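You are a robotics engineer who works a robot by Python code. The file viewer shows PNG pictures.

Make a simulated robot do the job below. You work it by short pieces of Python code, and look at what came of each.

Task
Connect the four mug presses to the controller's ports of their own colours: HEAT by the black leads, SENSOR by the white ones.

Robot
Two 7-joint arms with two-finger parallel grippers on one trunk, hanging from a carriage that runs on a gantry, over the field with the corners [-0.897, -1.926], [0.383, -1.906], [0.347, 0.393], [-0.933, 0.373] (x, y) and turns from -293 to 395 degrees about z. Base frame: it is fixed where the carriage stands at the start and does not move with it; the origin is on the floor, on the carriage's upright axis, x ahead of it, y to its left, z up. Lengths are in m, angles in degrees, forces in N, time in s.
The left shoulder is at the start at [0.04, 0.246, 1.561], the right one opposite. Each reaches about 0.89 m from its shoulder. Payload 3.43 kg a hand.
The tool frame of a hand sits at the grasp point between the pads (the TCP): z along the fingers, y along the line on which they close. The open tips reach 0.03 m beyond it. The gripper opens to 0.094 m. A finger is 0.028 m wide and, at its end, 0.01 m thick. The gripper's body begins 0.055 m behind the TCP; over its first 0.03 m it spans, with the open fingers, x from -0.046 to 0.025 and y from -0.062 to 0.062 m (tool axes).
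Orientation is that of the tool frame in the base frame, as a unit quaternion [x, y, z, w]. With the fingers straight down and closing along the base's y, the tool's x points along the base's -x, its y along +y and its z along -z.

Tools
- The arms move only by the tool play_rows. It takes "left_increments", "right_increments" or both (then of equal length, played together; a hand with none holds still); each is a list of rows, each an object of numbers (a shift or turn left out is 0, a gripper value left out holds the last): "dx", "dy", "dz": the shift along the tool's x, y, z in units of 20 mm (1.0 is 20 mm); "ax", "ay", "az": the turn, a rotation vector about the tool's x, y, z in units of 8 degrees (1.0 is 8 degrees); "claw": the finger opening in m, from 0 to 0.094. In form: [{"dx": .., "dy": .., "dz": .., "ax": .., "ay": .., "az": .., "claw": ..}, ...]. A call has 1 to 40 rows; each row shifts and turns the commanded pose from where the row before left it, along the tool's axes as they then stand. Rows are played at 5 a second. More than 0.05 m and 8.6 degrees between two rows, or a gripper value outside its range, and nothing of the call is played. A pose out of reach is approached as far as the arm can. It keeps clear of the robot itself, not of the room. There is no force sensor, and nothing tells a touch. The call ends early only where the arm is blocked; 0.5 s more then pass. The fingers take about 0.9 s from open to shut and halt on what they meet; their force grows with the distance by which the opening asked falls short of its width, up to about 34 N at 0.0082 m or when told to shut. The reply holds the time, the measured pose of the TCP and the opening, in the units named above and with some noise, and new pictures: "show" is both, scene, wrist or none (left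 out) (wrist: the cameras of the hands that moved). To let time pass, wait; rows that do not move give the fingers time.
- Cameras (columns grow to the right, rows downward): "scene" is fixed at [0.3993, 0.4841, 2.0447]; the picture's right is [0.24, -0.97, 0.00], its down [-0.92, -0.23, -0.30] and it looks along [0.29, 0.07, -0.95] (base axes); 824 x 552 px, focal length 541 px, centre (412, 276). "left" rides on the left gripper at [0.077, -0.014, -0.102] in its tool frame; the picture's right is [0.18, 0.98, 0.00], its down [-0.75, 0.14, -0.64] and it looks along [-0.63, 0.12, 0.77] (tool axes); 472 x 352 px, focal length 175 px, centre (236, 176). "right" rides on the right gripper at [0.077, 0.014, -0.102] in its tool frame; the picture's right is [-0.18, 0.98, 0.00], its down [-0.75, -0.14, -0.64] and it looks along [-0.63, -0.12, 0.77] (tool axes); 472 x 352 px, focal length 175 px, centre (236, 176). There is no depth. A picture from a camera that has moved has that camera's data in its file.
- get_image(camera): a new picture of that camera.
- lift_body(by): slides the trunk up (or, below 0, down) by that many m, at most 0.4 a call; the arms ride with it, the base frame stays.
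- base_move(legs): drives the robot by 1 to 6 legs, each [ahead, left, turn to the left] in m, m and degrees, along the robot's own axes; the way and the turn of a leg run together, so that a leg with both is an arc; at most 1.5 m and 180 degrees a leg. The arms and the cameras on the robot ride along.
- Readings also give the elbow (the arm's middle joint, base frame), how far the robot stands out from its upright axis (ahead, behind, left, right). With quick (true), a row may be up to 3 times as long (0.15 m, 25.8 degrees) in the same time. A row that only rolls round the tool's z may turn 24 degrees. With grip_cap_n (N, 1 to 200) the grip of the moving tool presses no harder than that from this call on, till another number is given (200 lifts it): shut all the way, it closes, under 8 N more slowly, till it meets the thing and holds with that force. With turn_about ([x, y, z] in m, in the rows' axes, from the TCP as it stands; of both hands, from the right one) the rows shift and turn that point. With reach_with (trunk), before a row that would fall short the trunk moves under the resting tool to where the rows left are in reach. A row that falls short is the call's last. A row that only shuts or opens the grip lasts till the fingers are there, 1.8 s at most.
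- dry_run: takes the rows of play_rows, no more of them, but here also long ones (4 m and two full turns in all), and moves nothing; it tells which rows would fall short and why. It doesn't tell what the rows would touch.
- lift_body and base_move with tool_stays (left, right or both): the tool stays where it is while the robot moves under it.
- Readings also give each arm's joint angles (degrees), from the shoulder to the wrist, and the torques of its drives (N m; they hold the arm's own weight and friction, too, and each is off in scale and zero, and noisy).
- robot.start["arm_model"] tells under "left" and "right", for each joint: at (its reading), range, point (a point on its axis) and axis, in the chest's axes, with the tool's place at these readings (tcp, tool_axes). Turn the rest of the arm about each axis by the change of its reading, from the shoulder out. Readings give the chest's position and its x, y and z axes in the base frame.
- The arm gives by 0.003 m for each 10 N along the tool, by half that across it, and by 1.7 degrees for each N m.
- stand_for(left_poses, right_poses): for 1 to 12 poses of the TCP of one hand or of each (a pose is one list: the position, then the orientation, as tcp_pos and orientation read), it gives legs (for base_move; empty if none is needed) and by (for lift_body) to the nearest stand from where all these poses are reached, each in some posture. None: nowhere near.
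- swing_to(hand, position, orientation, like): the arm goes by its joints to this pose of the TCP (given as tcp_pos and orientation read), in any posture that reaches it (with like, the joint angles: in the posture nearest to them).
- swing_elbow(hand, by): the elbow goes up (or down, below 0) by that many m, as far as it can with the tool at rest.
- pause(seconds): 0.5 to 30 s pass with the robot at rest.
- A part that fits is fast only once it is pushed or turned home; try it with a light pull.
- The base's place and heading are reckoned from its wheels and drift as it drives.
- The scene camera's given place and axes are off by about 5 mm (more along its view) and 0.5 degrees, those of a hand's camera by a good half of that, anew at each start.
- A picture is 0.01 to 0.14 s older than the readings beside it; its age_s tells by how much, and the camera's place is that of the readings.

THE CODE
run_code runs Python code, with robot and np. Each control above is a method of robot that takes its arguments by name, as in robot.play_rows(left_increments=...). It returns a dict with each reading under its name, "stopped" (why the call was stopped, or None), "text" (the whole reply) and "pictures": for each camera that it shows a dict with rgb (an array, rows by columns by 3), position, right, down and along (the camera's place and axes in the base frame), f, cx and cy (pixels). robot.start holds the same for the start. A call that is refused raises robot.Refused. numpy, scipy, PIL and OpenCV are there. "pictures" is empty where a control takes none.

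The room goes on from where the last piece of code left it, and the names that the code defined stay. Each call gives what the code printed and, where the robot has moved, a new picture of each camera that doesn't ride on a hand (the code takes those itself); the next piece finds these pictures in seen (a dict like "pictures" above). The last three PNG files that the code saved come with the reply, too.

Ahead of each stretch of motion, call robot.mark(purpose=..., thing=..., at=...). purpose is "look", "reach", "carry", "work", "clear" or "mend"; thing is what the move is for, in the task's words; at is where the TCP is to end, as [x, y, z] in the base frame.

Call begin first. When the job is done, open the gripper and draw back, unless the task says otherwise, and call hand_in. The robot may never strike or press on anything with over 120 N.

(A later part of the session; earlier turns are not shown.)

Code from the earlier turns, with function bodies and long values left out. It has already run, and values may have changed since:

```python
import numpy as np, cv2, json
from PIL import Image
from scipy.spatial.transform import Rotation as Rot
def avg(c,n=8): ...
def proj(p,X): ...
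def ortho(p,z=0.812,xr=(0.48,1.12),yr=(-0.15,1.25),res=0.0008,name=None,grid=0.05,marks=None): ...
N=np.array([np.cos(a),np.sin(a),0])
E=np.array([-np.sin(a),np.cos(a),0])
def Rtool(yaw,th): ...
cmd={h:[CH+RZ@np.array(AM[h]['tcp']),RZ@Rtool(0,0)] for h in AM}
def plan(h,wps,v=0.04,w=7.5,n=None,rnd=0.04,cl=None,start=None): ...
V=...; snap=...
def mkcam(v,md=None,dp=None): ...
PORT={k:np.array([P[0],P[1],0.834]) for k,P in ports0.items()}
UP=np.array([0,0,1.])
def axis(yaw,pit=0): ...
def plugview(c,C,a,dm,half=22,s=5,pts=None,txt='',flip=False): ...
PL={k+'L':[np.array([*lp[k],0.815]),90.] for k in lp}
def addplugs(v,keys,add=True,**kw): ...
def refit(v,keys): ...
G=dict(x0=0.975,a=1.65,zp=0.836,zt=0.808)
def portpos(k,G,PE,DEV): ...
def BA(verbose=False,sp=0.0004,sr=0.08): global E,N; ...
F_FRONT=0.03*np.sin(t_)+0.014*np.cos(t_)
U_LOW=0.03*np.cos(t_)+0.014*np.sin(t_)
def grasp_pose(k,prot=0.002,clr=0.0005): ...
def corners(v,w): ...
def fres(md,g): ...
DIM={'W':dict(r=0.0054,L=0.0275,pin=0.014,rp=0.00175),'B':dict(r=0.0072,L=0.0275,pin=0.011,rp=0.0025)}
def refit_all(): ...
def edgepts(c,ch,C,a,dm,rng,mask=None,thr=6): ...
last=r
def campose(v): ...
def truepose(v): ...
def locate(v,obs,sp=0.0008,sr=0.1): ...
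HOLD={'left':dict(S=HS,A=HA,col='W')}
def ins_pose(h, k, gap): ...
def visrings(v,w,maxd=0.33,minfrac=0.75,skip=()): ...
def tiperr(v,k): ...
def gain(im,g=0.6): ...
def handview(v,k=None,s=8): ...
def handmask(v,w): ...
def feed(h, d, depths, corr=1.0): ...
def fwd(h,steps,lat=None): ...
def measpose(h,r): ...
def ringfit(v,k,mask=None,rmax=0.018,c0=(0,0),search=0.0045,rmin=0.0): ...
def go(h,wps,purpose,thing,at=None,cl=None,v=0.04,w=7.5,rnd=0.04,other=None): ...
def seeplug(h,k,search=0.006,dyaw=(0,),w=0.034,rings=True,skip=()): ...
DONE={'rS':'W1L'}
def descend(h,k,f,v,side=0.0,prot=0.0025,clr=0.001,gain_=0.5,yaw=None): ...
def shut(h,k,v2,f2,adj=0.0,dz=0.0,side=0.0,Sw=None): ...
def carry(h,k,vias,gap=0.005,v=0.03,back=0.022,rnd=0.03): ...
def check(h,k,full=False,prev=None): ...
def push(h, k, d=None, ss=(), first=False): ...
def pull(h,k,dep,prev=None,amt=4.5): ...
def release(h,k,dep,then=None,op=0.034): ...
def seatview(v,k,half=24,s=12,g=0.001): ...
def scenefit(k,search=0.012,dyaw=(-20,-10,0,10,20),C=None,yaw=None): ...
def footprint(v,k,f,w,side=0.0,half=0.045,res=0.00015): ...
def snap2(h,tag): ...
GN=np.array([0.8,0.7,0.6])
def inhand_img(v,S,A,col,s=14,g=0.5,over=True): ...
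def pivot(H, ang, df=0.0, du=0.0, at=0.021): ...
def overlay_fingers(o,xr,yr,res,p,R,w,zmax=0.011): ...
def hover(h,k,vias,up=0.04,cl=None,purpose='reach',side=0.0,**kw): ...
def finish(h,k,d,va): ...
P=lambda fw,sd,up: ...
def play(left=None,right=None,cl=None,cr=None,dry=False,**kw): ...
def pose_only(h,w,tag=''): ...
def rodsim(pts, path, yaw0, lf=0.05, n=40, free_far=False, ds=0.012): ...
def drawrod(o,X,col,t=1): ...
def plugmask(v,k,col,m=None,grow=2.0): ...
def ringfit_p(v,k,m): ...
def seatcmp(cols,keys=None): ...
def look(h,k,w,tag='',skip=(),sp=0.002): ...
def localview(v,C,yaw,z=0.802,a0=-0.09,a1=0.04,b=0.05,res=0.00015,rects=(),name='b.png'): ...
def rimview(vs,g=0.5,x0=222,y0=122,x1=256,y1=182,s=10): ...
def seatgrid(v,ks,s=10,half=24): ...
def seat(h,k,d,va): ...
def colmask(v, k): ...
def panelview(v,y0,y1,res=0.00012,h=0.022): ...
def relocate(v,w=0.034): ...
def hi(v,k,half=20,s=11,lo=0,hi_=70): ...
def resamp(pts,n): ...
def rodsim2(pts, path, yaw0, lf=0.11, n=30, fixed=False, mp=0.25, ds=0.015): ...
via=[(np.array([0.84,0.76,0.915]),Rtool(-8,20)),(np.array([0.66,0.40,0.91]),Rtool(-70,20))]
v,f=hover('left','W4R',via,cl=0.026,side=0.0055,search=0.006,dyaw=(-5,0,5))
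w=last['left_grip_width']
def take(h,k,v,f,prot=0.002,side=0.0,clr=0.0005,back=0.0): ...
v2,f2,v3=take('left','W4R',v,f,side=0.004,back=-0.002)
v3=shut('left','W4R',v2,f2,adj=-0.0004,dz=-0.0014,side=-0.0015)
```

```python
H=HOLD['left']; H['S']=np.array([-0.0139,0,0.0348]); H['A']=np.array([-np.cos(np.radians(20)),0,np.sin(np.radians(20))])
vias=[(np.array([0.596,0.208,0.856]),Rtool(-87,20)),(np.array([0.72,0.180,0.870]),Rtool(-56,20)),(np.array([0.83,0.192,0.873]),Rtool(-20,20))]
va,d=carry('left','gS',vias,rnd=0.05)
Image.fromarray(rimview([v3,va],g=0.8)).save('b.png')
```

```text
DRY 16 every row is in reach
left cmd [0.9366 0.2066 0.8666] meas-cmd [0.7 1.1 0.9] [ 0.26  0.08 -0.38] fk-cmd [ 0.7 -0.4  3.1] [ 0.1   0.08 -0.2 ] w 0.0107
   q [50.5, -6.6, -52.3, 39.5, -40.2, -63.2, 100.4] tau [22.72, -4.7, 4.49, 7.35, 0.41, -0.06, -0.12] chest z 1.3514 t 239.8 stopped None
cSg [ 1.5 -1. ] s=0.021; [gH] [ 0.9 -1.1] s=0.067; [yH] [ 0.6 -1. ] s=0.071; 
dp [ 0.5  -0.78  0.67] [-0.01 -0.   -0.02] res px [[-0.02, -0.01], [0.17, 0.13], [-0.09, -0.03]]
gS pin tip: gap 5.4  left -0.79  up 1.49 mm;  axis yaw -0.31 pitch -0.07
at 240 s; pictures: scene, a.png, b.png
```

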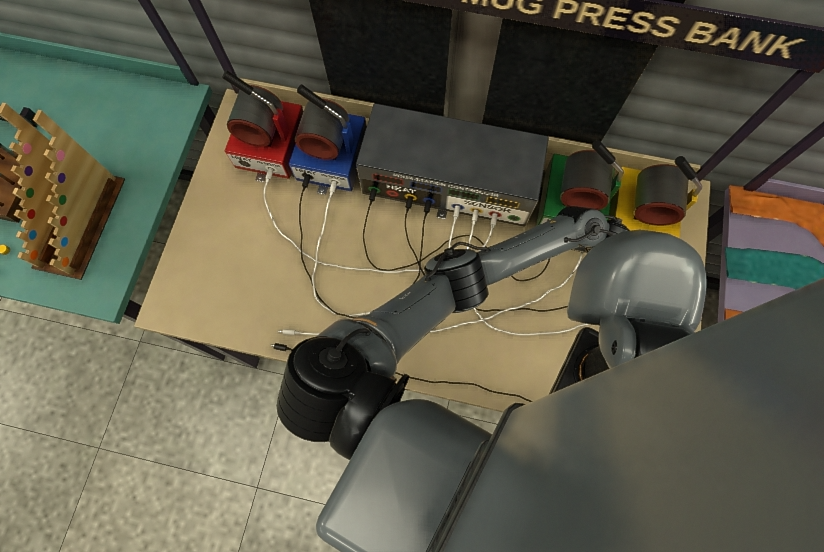

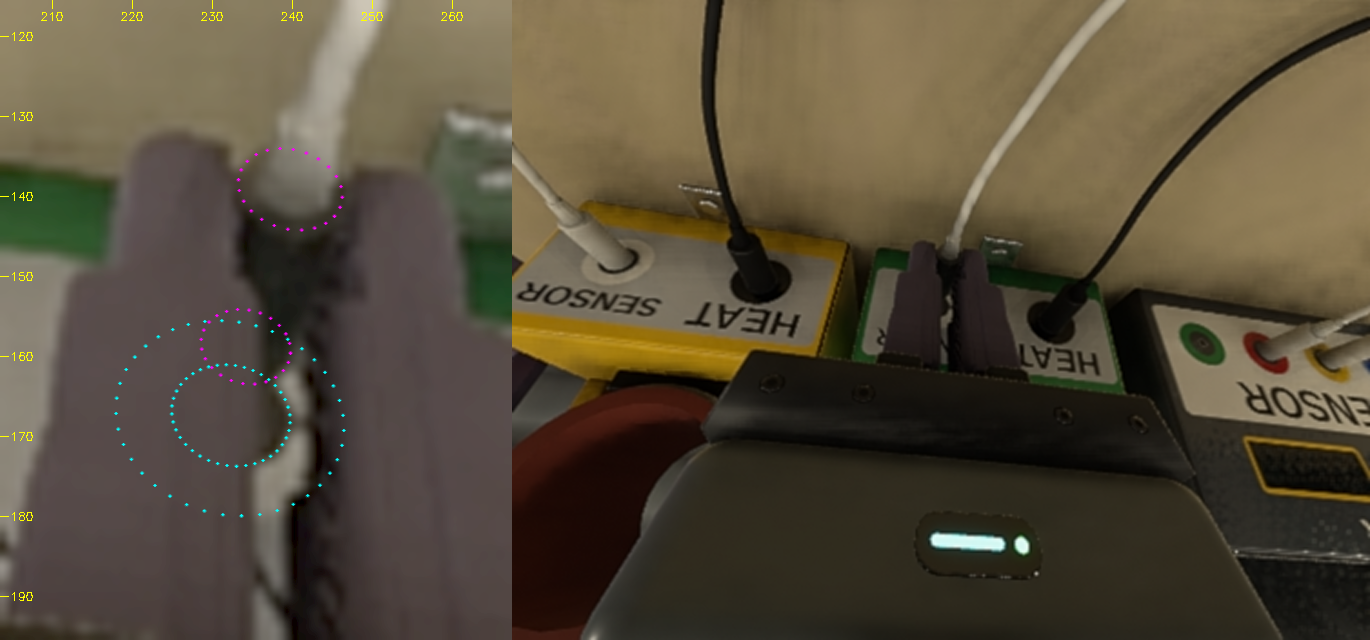

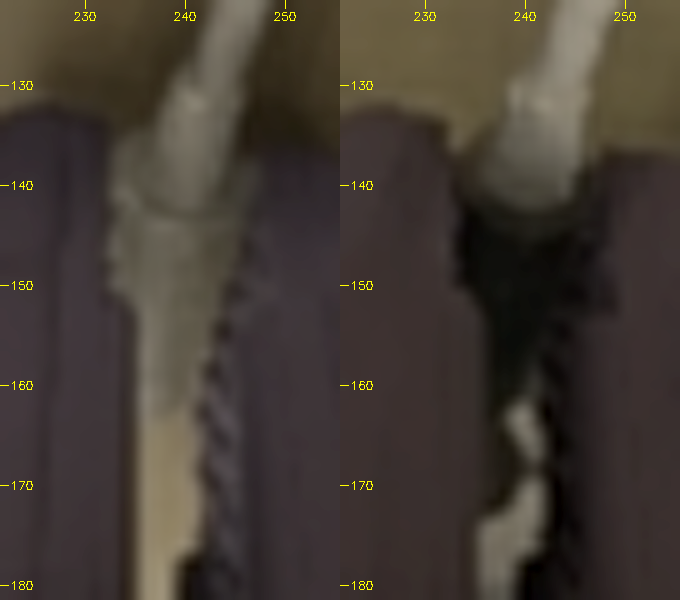

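```python
d=d-UP*0.0004
p_,R_=cmd['left']; r=play(left=[(p_-d+N*s*1e-3+UP*s*0.13e-3,R_) for s in (0,8,16,23)],dry=True)
if 'every row is in reach' in r['text']:
    ve,dep,ok=finish('left','gS',d,va)
    print(dep,ok)
    Image.fromarray(rimview([vv for vv in V if vv.get('tag')=='gS'][-4:],g=0.7)).save('b.png')
```

```text
DRY 4 every row is in reach
left cmd [0.947  0.2076 0.8658] meas-cmd [-1.5  1.5 -0.2] [ 0.2  -0.15 -0.05] fk-cmd [-1.3 -0.4  2.5] [ 0.28 -0.2  -0.  ] w 0.0107
   q [51.6, -7.4, -52.6, 36.5, -38.5, -61.8, 98.7] tau [24.44, -2.91, 4.6, 6.28, 1.06, -0.28, -0.15] chest z 1.3514 t 241.0 stopped None
cSg [ 1.6 -1. ] s=0.018; [gH] [ 1.4 -1.3] s=0.088; [yH] [ 1.4 -1.1] s=0.080; 
dp [ 0.18 -1.36  0.92] [-0.02 -0.   -0.01] res px [[-0.02, -0.03], [0.15, 0.23], [-0.13, -0.01]]
gS pin tip: gap -2.7  left 0.10  up 0.00 mm;  axis yaw -0.03 pitch 0.18
left cmd [0.964  0.2078 0.8682] meas-cmd [-8.6 -0.1 -1.4] [ 0.35  0.66 -0.25] fk-cmd [-6.4 -1.8  0.8] [ 0.29  0.54 -0.2 ] w 0.0108
   q [54.0, -9.6, -51.4, 30.0, -36.7, -59.3, 95.0] tau [29.33, 1.32, 4.68, 6.39, 3.32, 0.39, -0.31] chest z 1.3509 t 242.3 stopped None
cSg [ 0.6 -0.6] s=0.018; [gH] [ 0.2 -0.7] s=0.070; [yH] [-0.3 -0.6] s=0.063; 
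dp [0.47 0.05 0.27] [-0.   -0.   -0.01] res px [[-0.01, -0.01], [0.05, 0.1], [-0.01, -0.02]]
gS pin tip: gap -12.5  left -0.12  up 0.06 mm;  axis yaw -0.23 pitch -0.59
left cmd [0.9499 0.2076 0.8646] meas-cmd [5.3 0.9 1.1] [-0.23 -0.62 -0.24] fk-cmd [ 2.1 -0.7  0.3] [-0.26 -0.56 -0.12] w 0.0107
   q [52.1, -7.7, -52.7, 34.9, -36.9, -60.3, 97.1] tau [19.71, -5.85, 3.47, 5.6, -0.7, -0.29, -0.15] chest z 1.3491 t 243.2 stopped None
cSg [ 1.7 -2.1] s=0.019; [gH] [ 0.7 -2.2] s=0.073; [yH] [-0.6 -2. ] s=0.078; 
dp [1.16 0.01 1.23] [ 0.01 -0.   -0.02] res px [[-0.01, 0.01], [0.1, 0.12], [-0.02, -0.04]]
gS pin tip: gap -12.4  left -0.06  up 0.13 mm;  axis yaw -0.19 pitch 0.59
depth before 12.5 under pull 12.4
12.462228553746034 True
at 243 s; pictures: scene, a.png, b.png
```

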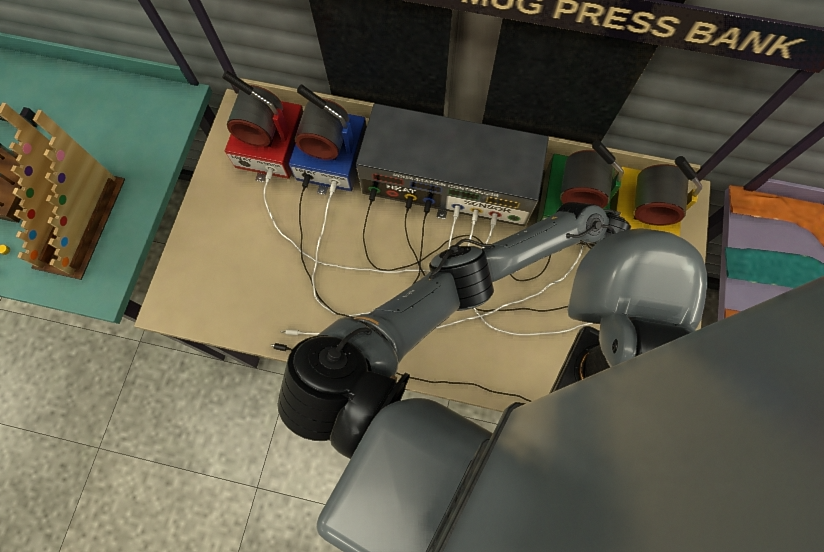

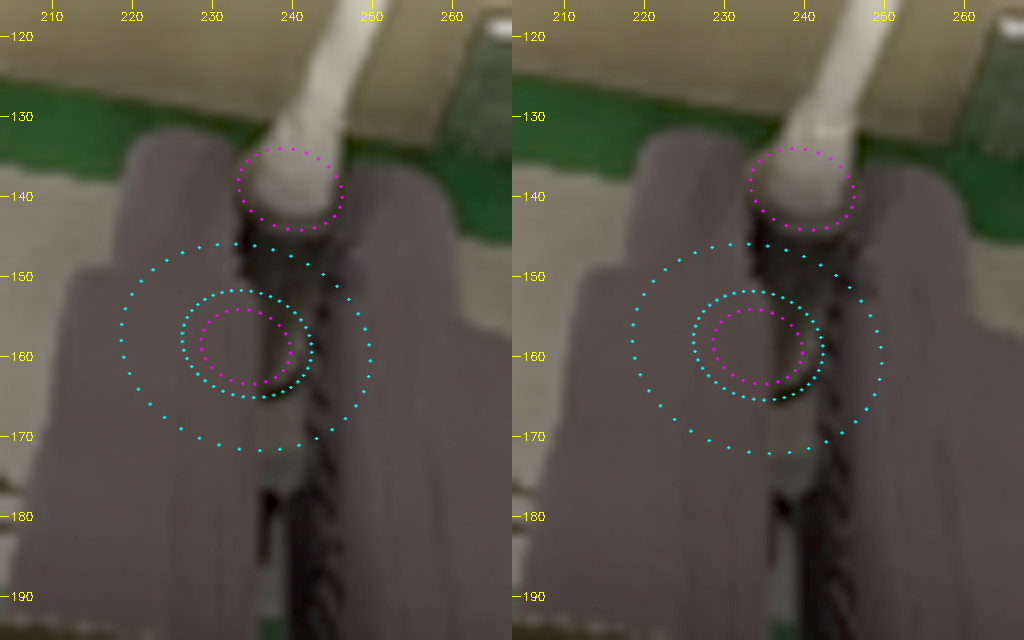

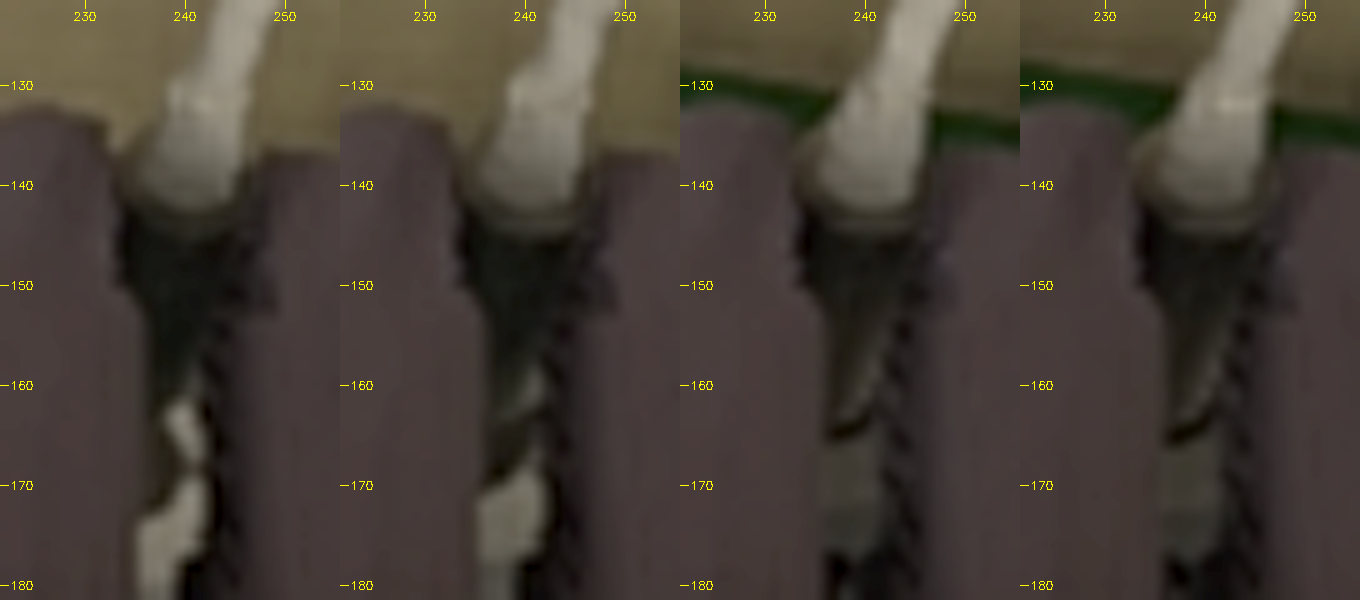

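```python
v=release('left','gS',dep)
S1=avg('scene',6); S1['h']='scene'
base=ortho(mkcam(S1),z=0.803,name='a.png')
S=scenefit('W4L',search=0.02,C=np.array([0.585,0.835,0.8052]),yaw=92.0)
ortho(mkcam(S1),z=0.805,xr=(0.5,0.68),yr=(0.7,0.95),res=0.0003,name='b.png',marks=[PL['W4L'][0],PL['B4L'][0]])
```

```text
left cmd [0.9244 0.2072 0.8955] meas-cmd [0.3 2.5 1.7] [ 0.2  -0.17 -0.04] fk-cmd [-0.9  1.1  0.7] [ 0.21 -0.12 -0.1 ] w 0.0337
   q [48.4, -4.5, -48.8, 48.9, -47.8, -70.0, 106.2] tau [23.2, -5.43, 5.17, 7.16, 0.38, -0.03, -0.22] chest z 1.351 t 244.9 stopped None
dp [-0.1  -0.45 -0.8 ] [-0.02  0.01 -0.  ] res px [[-0.02, -0.04]]
W4L was [0.5802 0.9765 0.8052] 90.6 scene [0.5865 0.8245 0.8052] 99.3 rms 0.35 n 30
at 245 s; pictures: scene, c.png, a.png, b.png
```

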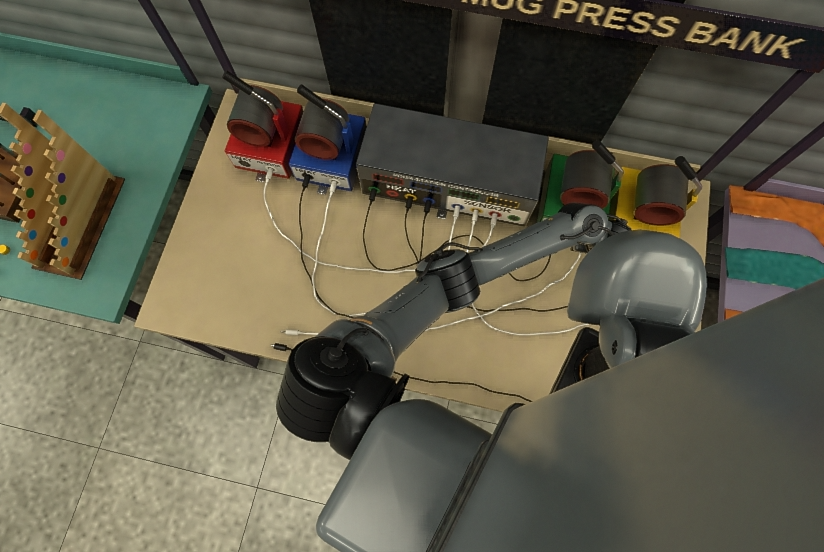

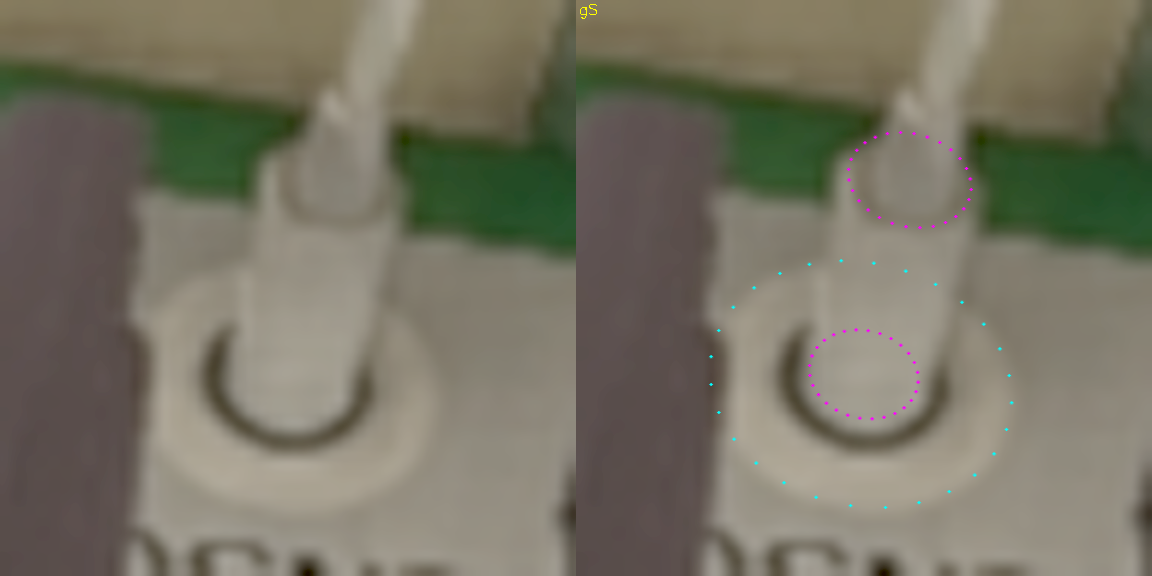

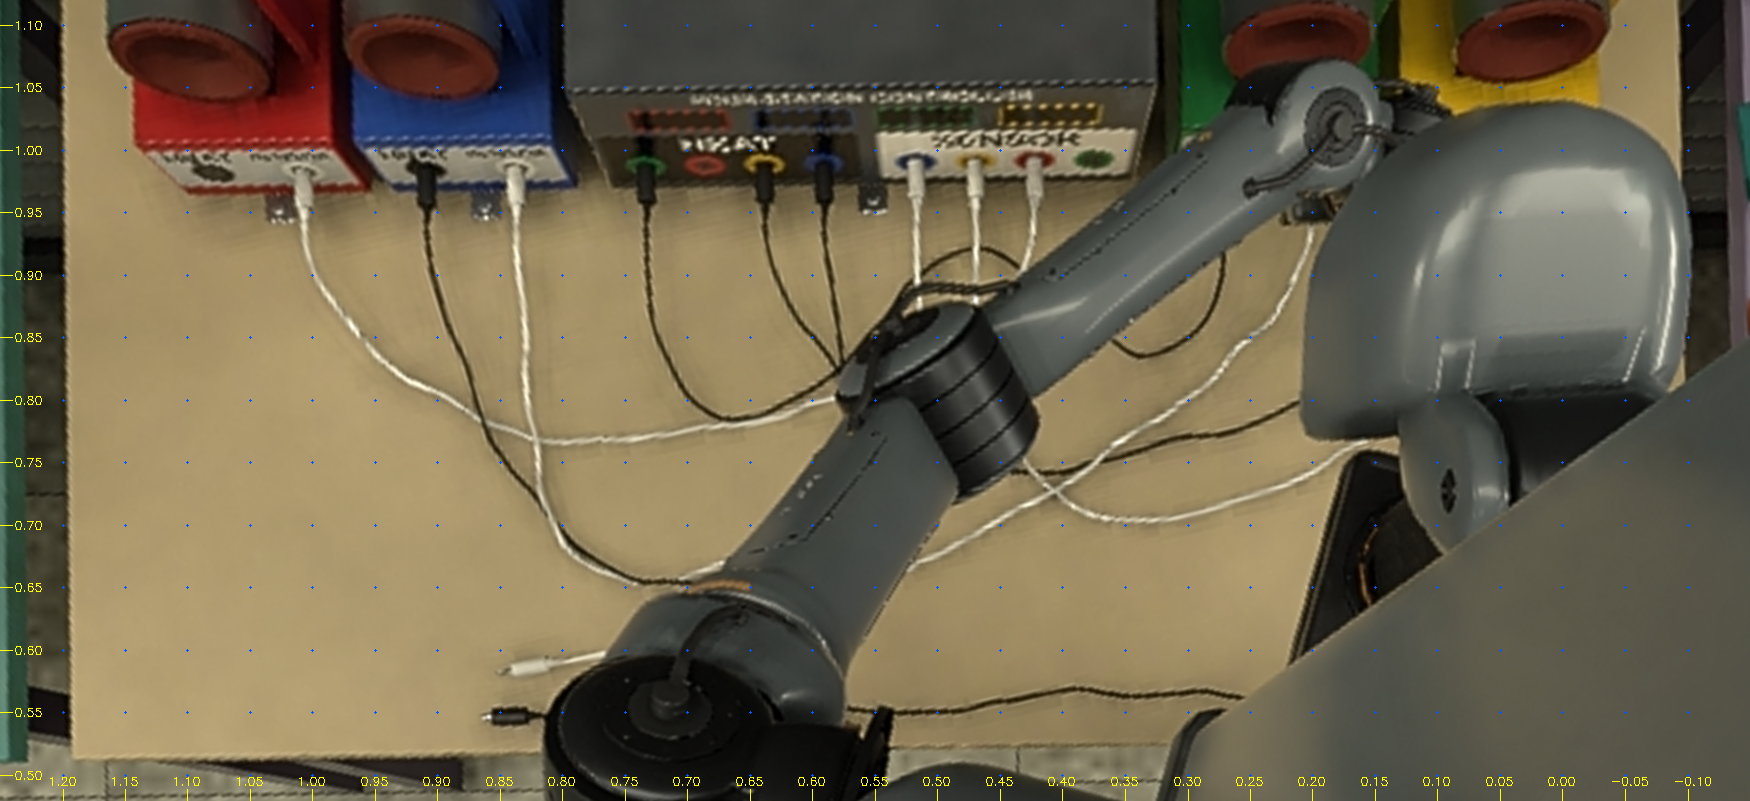

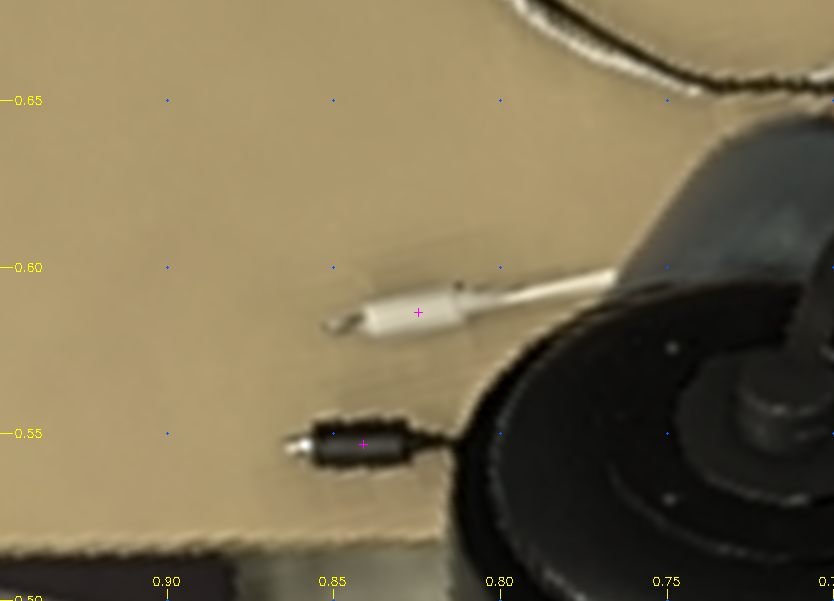

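```python
PL['W4L']=[np.array([0.5862,0.826,0.8052]),99.0]
g=grasp_pose('W4L'); hv=(g[0]-axis(99)*0.008+UP*0.04,g[1])
via=[(np.array([0.85,0.27,0.915]),Rtool(8,20)),(np.array([0.65,0.68,0.905]),Rtool(82,20))]
pl=plan('left',via+[hv]); pl2=plan('left',[g],v=0.02,start=hv)
cv=[(np.array([0.60,0.815,0.858]),Rtool(96,20)),(np.array([0.76,0.70,0.872]),Rtool(48,20)),(np.array([0.83,0.52,0.875]),Rtool(14,20)),(np.array([0.86,0.39,0.874]),Rtool(2,20)),ins_pose('left','cSg',0.017),ins_pose('left','cSg',-0.01)]
pl3=plan('left',cv,v=0.048,w=8.3,start=g); print(len(pl),len(pl2),len(pl3))
al=pl+pl2[1::2]+pl3
r=play(left=al[:40],dry=True)
if 'every row is in reach' in r['text']:
    v,f=hover('left','W4L',via,cl=0.029,side=-0.001,search=0.006,dyaw=(-5,0,5))
```

```text
19 4 17
DRY 38 every row is in reach
DRY 19 every row is in reach
left cmd [0.5902 0.807  0.8733] meas-cmd [1.2 0.  1.7] [ 0.28 -0.22 -0.15] fk-cmd [-0.5 -0.   2.2] [ 0.33 -0.29 -0.15] w 0.0287
   q [-34.4, -8.3, 45.4, 127.8, -43.7, -90.9, 116.3] tau [-3.51, 3.68, 3.07, 8.24, 0.16, -0.26, -0.13] chest z 1.3513 t 249.3 stopped None
W4L was [0.5862 0.826  0.8052] 99.0 now [0.5857 0.826  0.8052] 101.5 rms 0.21 n 55
true-cmd [-0.5 -0.3  2.1] tip clearance 42.6
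at 249 s; pictures: scene, a.png, b.png
```

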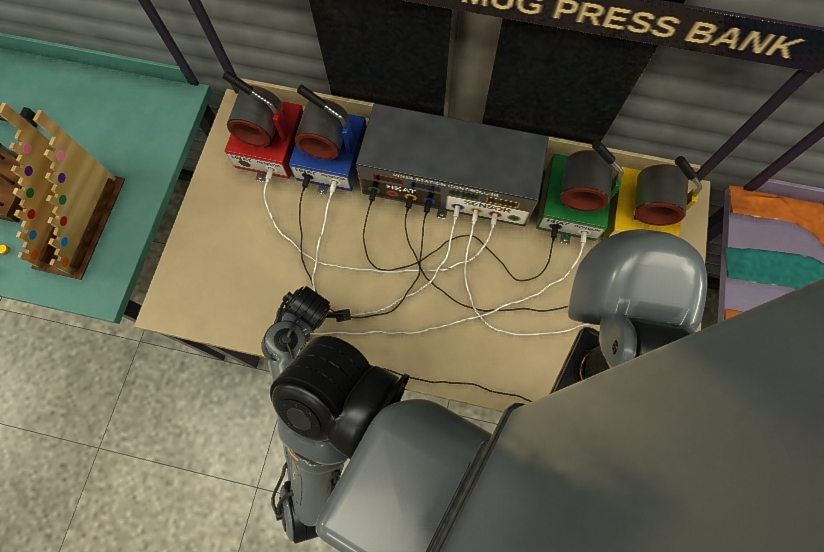

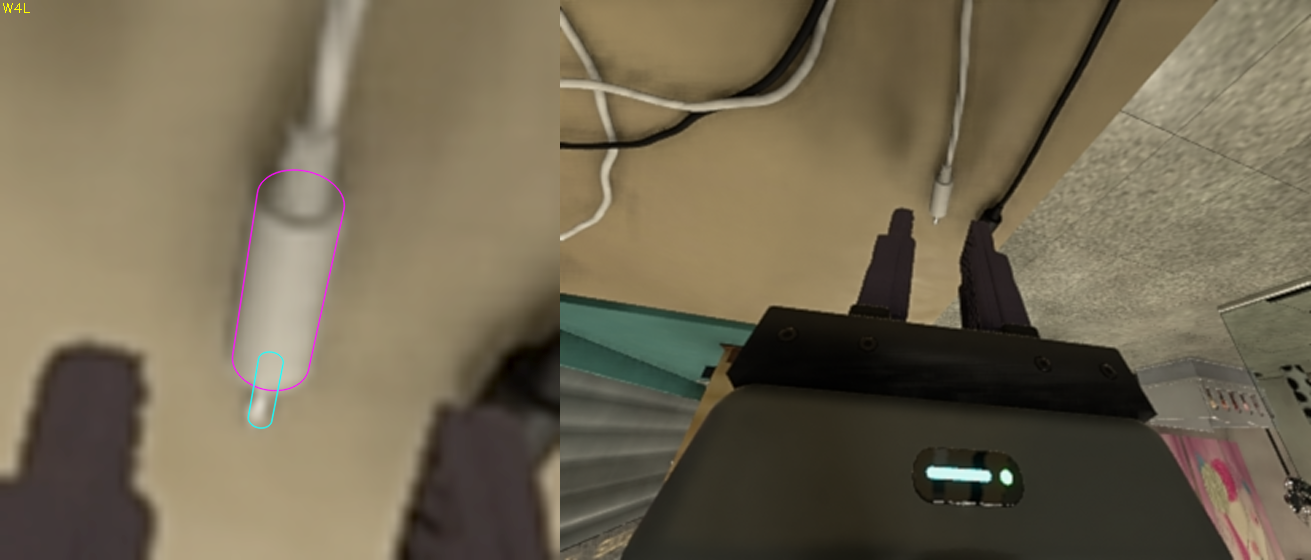

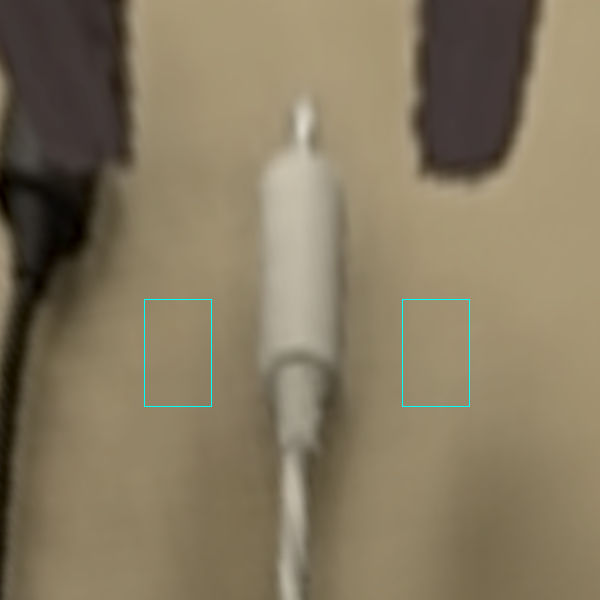

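```python
v2,f2,v3=take('left','W4L',v,f,side=-0.0005)
print(v3 is not None, last['left_grip_width'])
if v3 is not None: Image.fromarray(rimview([v3]+[vv for vv in V if vv.get('tag') in ('W2L shut','W4R shut')],g=0.8)).save('b.png')
```

```text
DRY 4 every row is in reach
left cmd [0.5889 0.8151 0.832 ] meas-cmd [1.4 2.  0.9] [-0.01 -0.07  0.11] fk-cmd [-0.9  1.2  0.8] [-0.05 -0.05  0.07] w 0.0287
   q [-38.6, 0.2, 38.6, 119.8, -40.3, -85.1, 125.8] tau [-2.84, 3.62, 4.39, 7.58, 0.17, -0.33, -0.21] chest z 1.3514 t 250.5 stopped None
W4L was [0.5857 0.826  0.8052] 101.5 now [0.585  0.8249 0.8052] 102.5 rms 0.13 n 48
true-cmd [-0.7  1.1  0.8] tip clearance 0.1
low minus hover along axis -1.0
protrusion 0.1 side 1.4
left cmd [0.5893 0.8133 0.832 ] meas-cmd [0.2 0.7 0.9] [-0.01 -0.07  0.11] fk-cmd [-1.8  0.7  0.7] [-0.09 -0.05  0.17] w 0.0104
   q [-38.8, 0.2, 38.2, 120.0, -40.1, -85.2, 126.1] tau [-3.08, 4.32, 4.09, 7.55, 0.27, -0.1, -0.11] chest z 1.3513 t 251.3 stopped None
shoulder in tool [-0.0149  0.      0.0347] lean 19.94 protrusion 2.5 clearance -0.0
True 0.0104
at 251 s; pictures: scene, a.png, b.png
```

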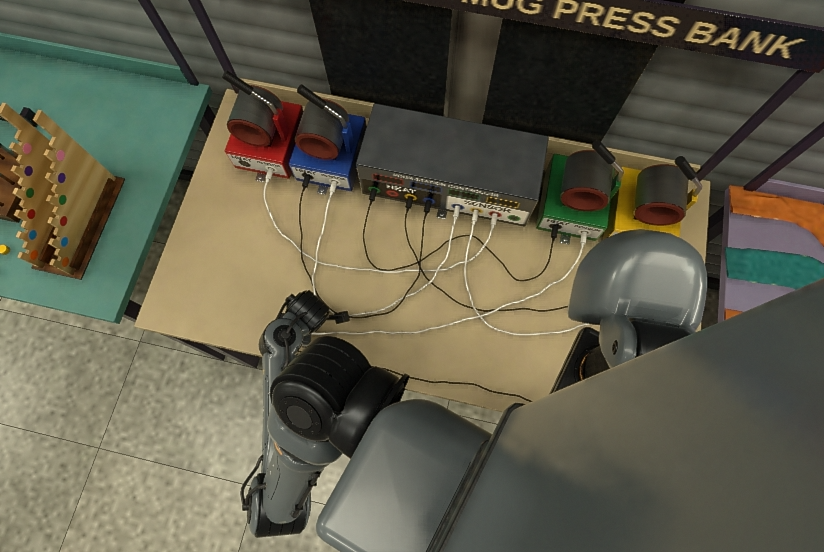

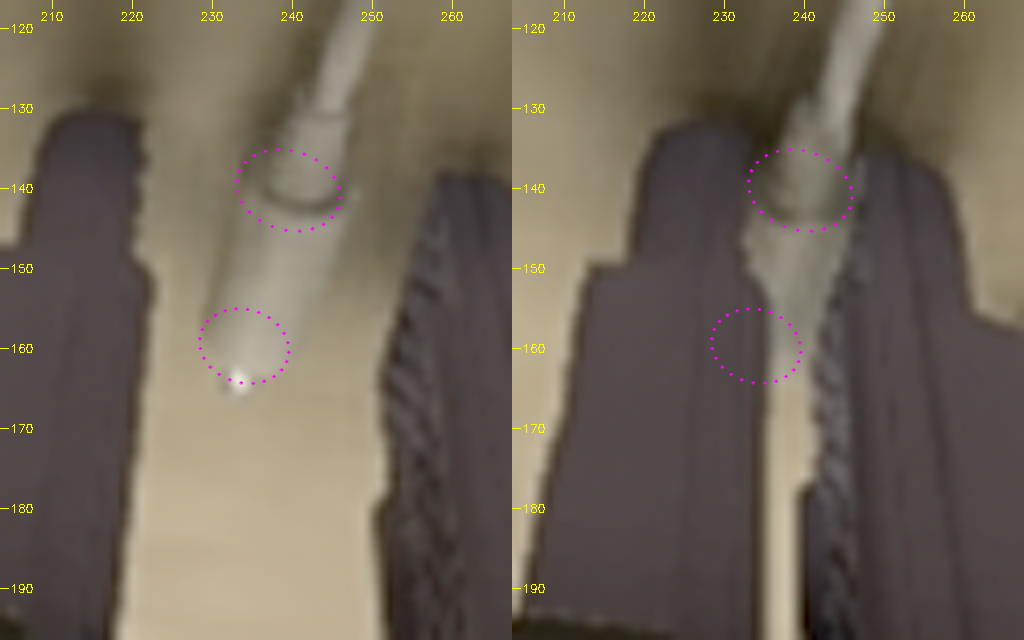

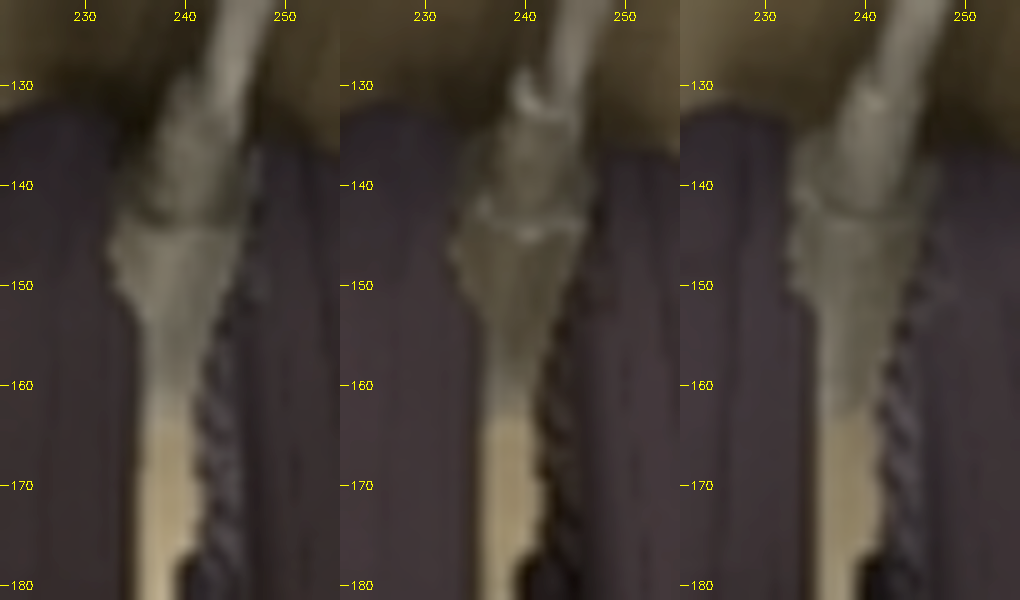

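```python
H=HOLD['left']; H['S']=np.array([-0.0144,0,0.0347])
S1=avg('scene',6); S1['h']='scene'; base=ortho(mkcam(S1),z=0.803)
W4b=[(0.589,0.81),(0.598,0.76),(0.62,0.66),(0.645,0.58),(0.675,0.50),(0.725,0.41),(0.77,0.345),(0.81,0.29),(0.855,0.24),(0.90,0.213),(0.938,0.207)]
o=base.copy()
for pa,c in zip([[(0.62,0.81,92),(0.76,0.72,52),(0.835,0.54,18),(0.865,0.395,2),(0.89,0.378,0),(0.935,0.378,0)],[(0.63,0.81,92),(0.79,0.73,60),(0.85,0.55,30),(0.87,0.40,5),(0.895,0.378,0),(0.935,0.378,0)]],[(255,0,0),(0,0,255)]):
    out=rodsim2(W4b,pa,101,lf=0.2,fixed=True)
    for X in out[::7]: drawrod(o,X,c)
    drawrod(o,out[-1],c,2); print(np.round([X[:,0].min() for X in out[::3]],3))
Image.fromarray(o[:,400:]).save('b.png')
```

```text
[0.589 0.628 0.63  0.625 0.624 0.62  0.61  0.603 0.599 0.598 0.595 0.593
 0.594 0.605 0.626]
[0.589 0.631 0.64  0.639 0.639 0.643 0.632 0.621 0.613 0.608 0.603 0.599
 0.597 0.601 0.62 ]
at 251 s; pictures: b.png
```

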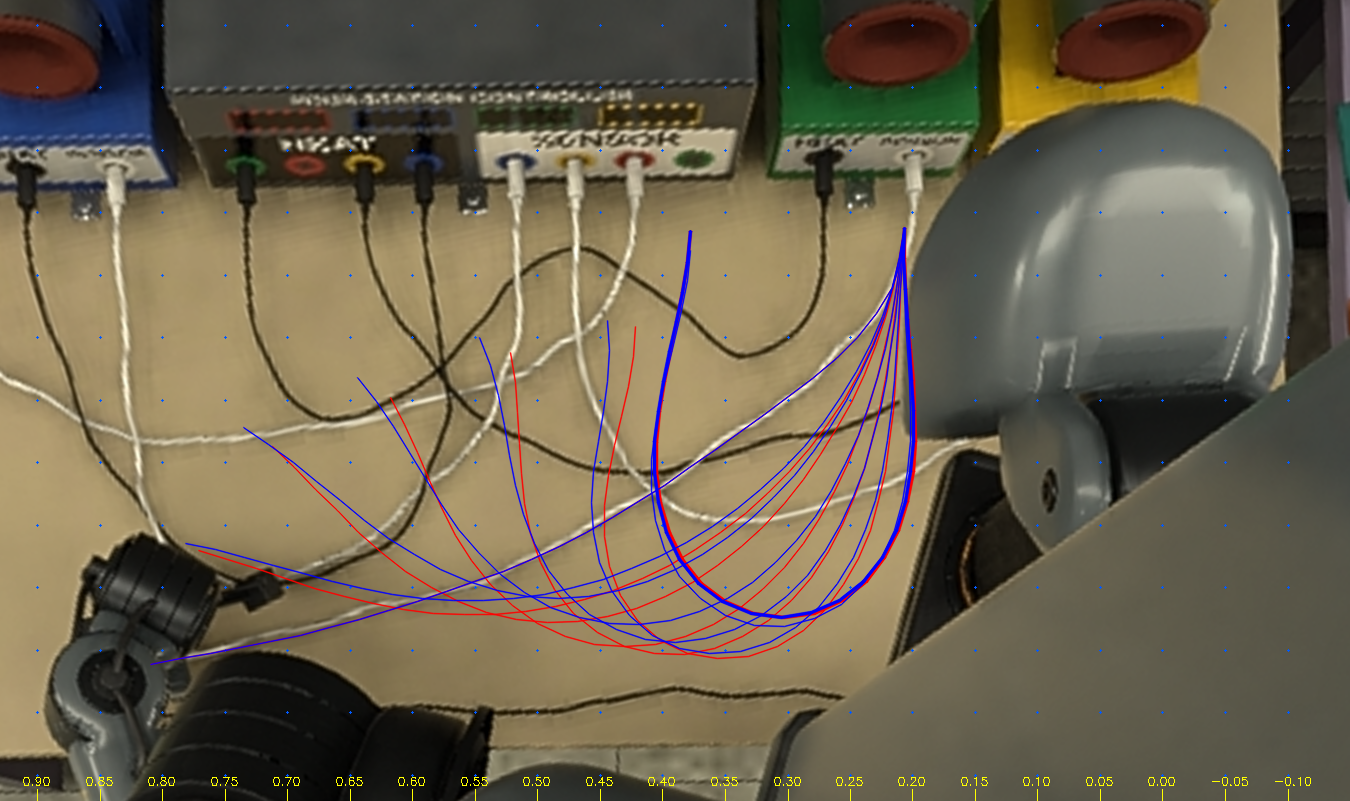

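```python
vias=[(np.array([0.598,0.813,0.857]),Rtool(100,20)),(np.array([0.78,0.725,0.873]),Rtool(56,20)),(np.array([0.84,0.545,0.876]),Rtool(24,20)),(np.array([0.862,0.392,0.874]),Rtool(3,20))]
va,d=carry('left','cSg',vias,rnd=0.05)
Image.fromarray(rimview([v3,va],g=0.8)).save('b.png')
```

```text
DRY 24 every row is in reach
left cmd [0.9336 0.3775 0.8664] meas-cmd [1.  0.8 0.2] [-0.16  0.01  0.01] fk-cmd [-0.9  0.3 -0.2] [-0.16 -0.04  0.05] w 0.0103
   q [29.3, 14.3, -31.9, 75.4, -50.7, -73.5, 94.8] tau [18.89, 0.03, 5.19, 8.19, 0.5, -0.1, -0.15] chest z 1.3501 t 256.5 stopped None
[cSb] [ 0.2 -0.9] s=0.071; [gH] [ 0.1 -0.7] s=0.083; 
dp [ 0.05 -0.11  0.71] [ 0.01 -0.   -0.01] res px [[0.01, 0.1], [-0.02, -0.04]]
cSg pin tip: gap 5.7  left 0.02  up 0.63 mm;  axis yaw 0.02 pitch 0.01
at 257 s; pictures: scene, a.png, b.png
```

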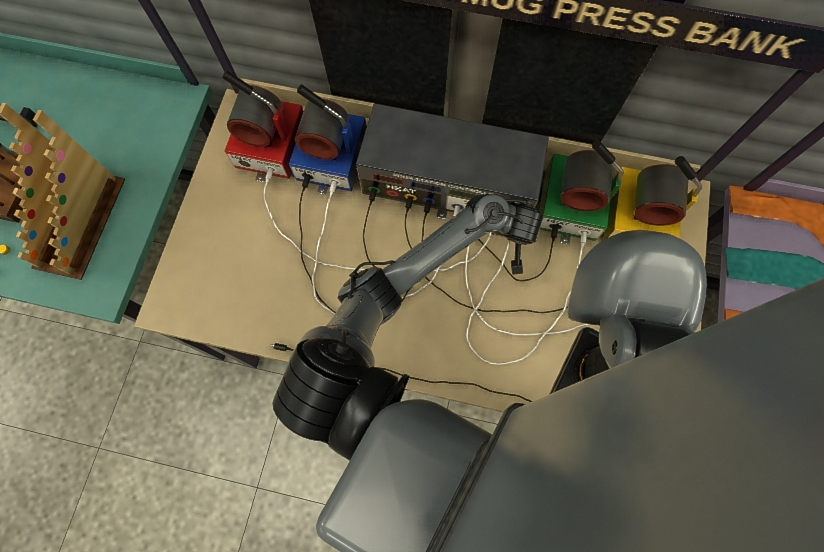

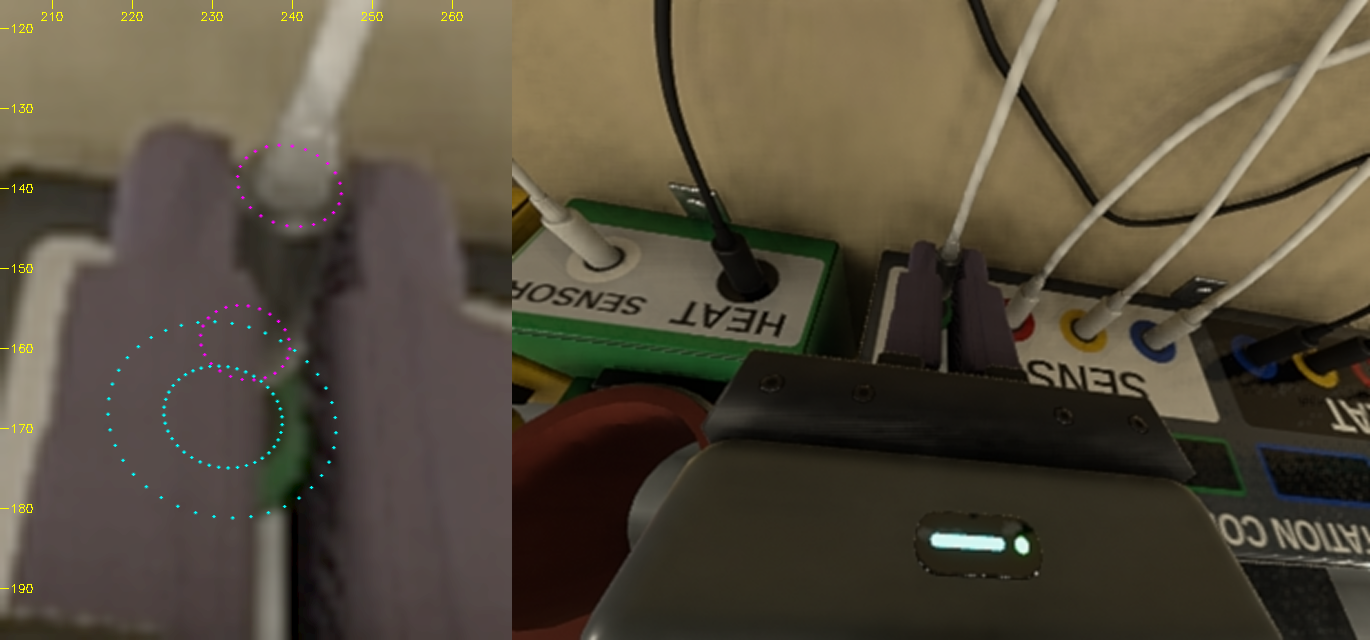

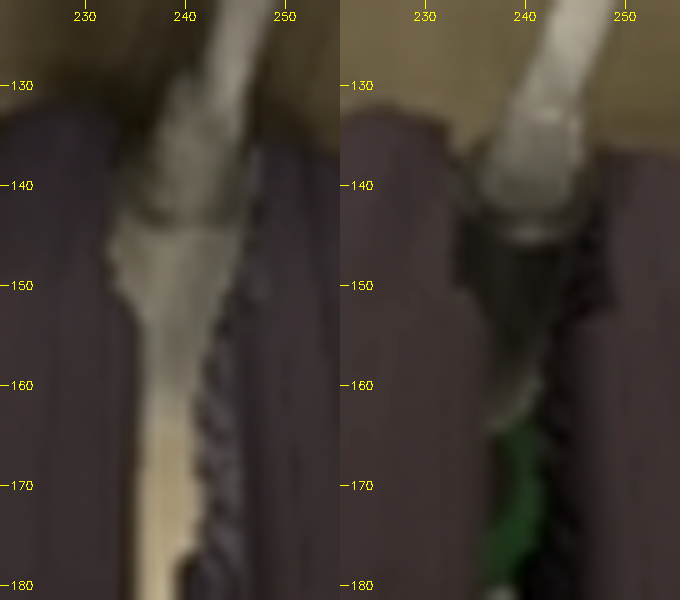

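```python
BIAS=dict(cSb=-0.5,cSr=-0.3,cSg=-0.4,gH=-0.2,bH=-0.35,rH=-0.3,cHg=0.35,cHy=0.4,cHb=0.4,cHr=0.3,yH=0.0)
def look(h,k,w,tag='',skip=(),sp=0.002):
    v=snap(h,tag=k+tag)
    pm,Rm=measpose(h,last); pf,Rf=v['fk']
    v['dp']=np.r_[(pm-pf)*(1.0 if np.linalg.norm(pm-pf)>0.002 else 0.3),0.5*Rot.from_matrix(Rm@Rf.T).as_rotvec()]
    v['fk']=truepose(v); v['dp']=np.zeros(6); c=mkcam(v)
    ks,m=visrings(v,w,minfrac=0.6,skip=skip); obs=[]
    for kk in ks:
        o=ringfit(v,kk,m,rmax=0.018,search=0.0045)
        if o is None: continue
        print(kk,(o[1]*1e3).round(1),'s=%.3f'%o[2],end='; ')
        if o[2]<0.12: obs.append((kk,o[0],0.15))
    ks2,_=visrings(v,w,minfrac=0.85,skip=(k,),maxd=0.27)
    for kk in ks2:
        if kk not in DONE or kk not in BIAS: continue
        o=ringfit(v,kk,plugmask(v,kk,DONE[kk][0],m),rmax=0.0185,rmin=0.010,search=0.0045)
        if o is None: continue
        print('['+kk+']',(o[1]*1e3).round(1),'s=%.3f'%o[2],end='; ')
        if o[2]<0.25: obs.append((kk,proj(c,PORT[kk]+o[1][0]*E+(o[1][1]-BIAS[kk]*1e-3)*UP),0.3))
    print()
    if obs: locate(v,obs,sp=sp,sr=0.08)
    v['obs']=obs; v['ims']=[]
    return v,tiperr(v,k)
va,d=check('left','cSg',full=True)
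if np.abs(d-(d@N)*N).max()<0.002:
    d=d-UP*0.0004
    ve,dep,ok=finish('left','cSg',d,va)
    print(dep,ok)
    Image.fromarray(rimview([vv for vv in V if vv.get('tag')=='cSg'][-4:],g=0.7)).save('b.png')
```

```text
[cSb] [ 0.2 -0.9] s=0.070; [gH] [ 0.1 -0.7] s=0.084; 
dp [ 0.06 -0.15  0.4 ] [-0. -0.  0.] res px [[0.0, -0.01], [-0.01, 0.02]]
cSg pin tip: gap 5.7  left -0.02  up 0.32 mm;  axis yaw 0.03 pitch 0.01
left cmd [0.9443 0.3777 0.8668] meas-cmd [-1.6  1.3  0.4] [-0.25  0.24 -0.12] fk-cmd [-3.  -0.3 -0.5] [-0.14  0.29 -0.13] w 0.0103
   q [30.6, 13.9, -31.8, 73.2, -50.4, -72.7, 93.7] tau [21.85, 0.12, 6.47, 8.7, 0.92, -0.08, -0.2] chest z 1.3501 t 257.6 stopped None
[cSb] [-0.5 -0.3] s=0.067; [gH] [-0.4 -0.3] s=0.065; 
dp [-0.07  0.35  0.03] [-0.02 -0.    0.01] res px [[0.02, -0.08], [-0.0, 0.07]]
cSg pin tip: gap -2.5  left 0.15  up -0.03 mm;  axis yaw -0.11 pitch -0.27
left cmd [0.9613 0.378  0.8692] meas-cmd [-8.2  2.4 -1.5] [ 0.33  0.83 -0.14] fk-cmd [-6.1 -0.2 -2. ] [ 0.29  0.73 -0.25] w 0.0103
   q [32.8, 13.2, -31.6, 69.7, -50.1, -72.0, 92.1] tau [28.72, 2.26, 9.03, 8.57, 2.57, 0.18, -0.24] chest z 1.3492 t 258.9 stopped None
[cSb] [1.5 0.9] s=0.070; [gH] [1.9 1.1] s=0.077; 
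dp [-0.2  -1.71 -1.14] [-0.02  0.   -0.  ] res px [[-0.03, -0.08], [-0.03, 0.02]]
cSg pin tip: gap -12.4  left -0.06  up -0.34 mm;  axis yaw -0.19 pitch -0.77
left cmd [0.9472 0.3777 0.8656] meas-cmd [5.1 0.5 0.7] [-0.15 -0.57  0.01] fk-cmd [ 1.6 -0.  -0.1] [-0.07 -0.42 -0.07] w 0.0103
   q [31.5, 14.3, -33.0, 72.2, -48.4, -71.7, 92.6] tau [18.63, -0.87, 4.23, 8.42, -0.31, -0.2, -0.15] chest z 1.3496 t 259.8 stopped None
[cSb] [-0.9 -0.4] s=0.062; [gH] [-0.6 -0.2] s=0.081; 
dp [-0.14  0.68  0.04] [-0.01  0.    0.01] res px [[0.02, -0.04], [0.01, 0.04]]
cSg pin tip: gap -12.3  left 0.04  up 0.26 mm;  axis yaw -0.02 pitch 0.50
depth before 12.4 under pull 12.3
12.442110424301413 True
at 260 s; pictures: scene, a.png, b.png
```

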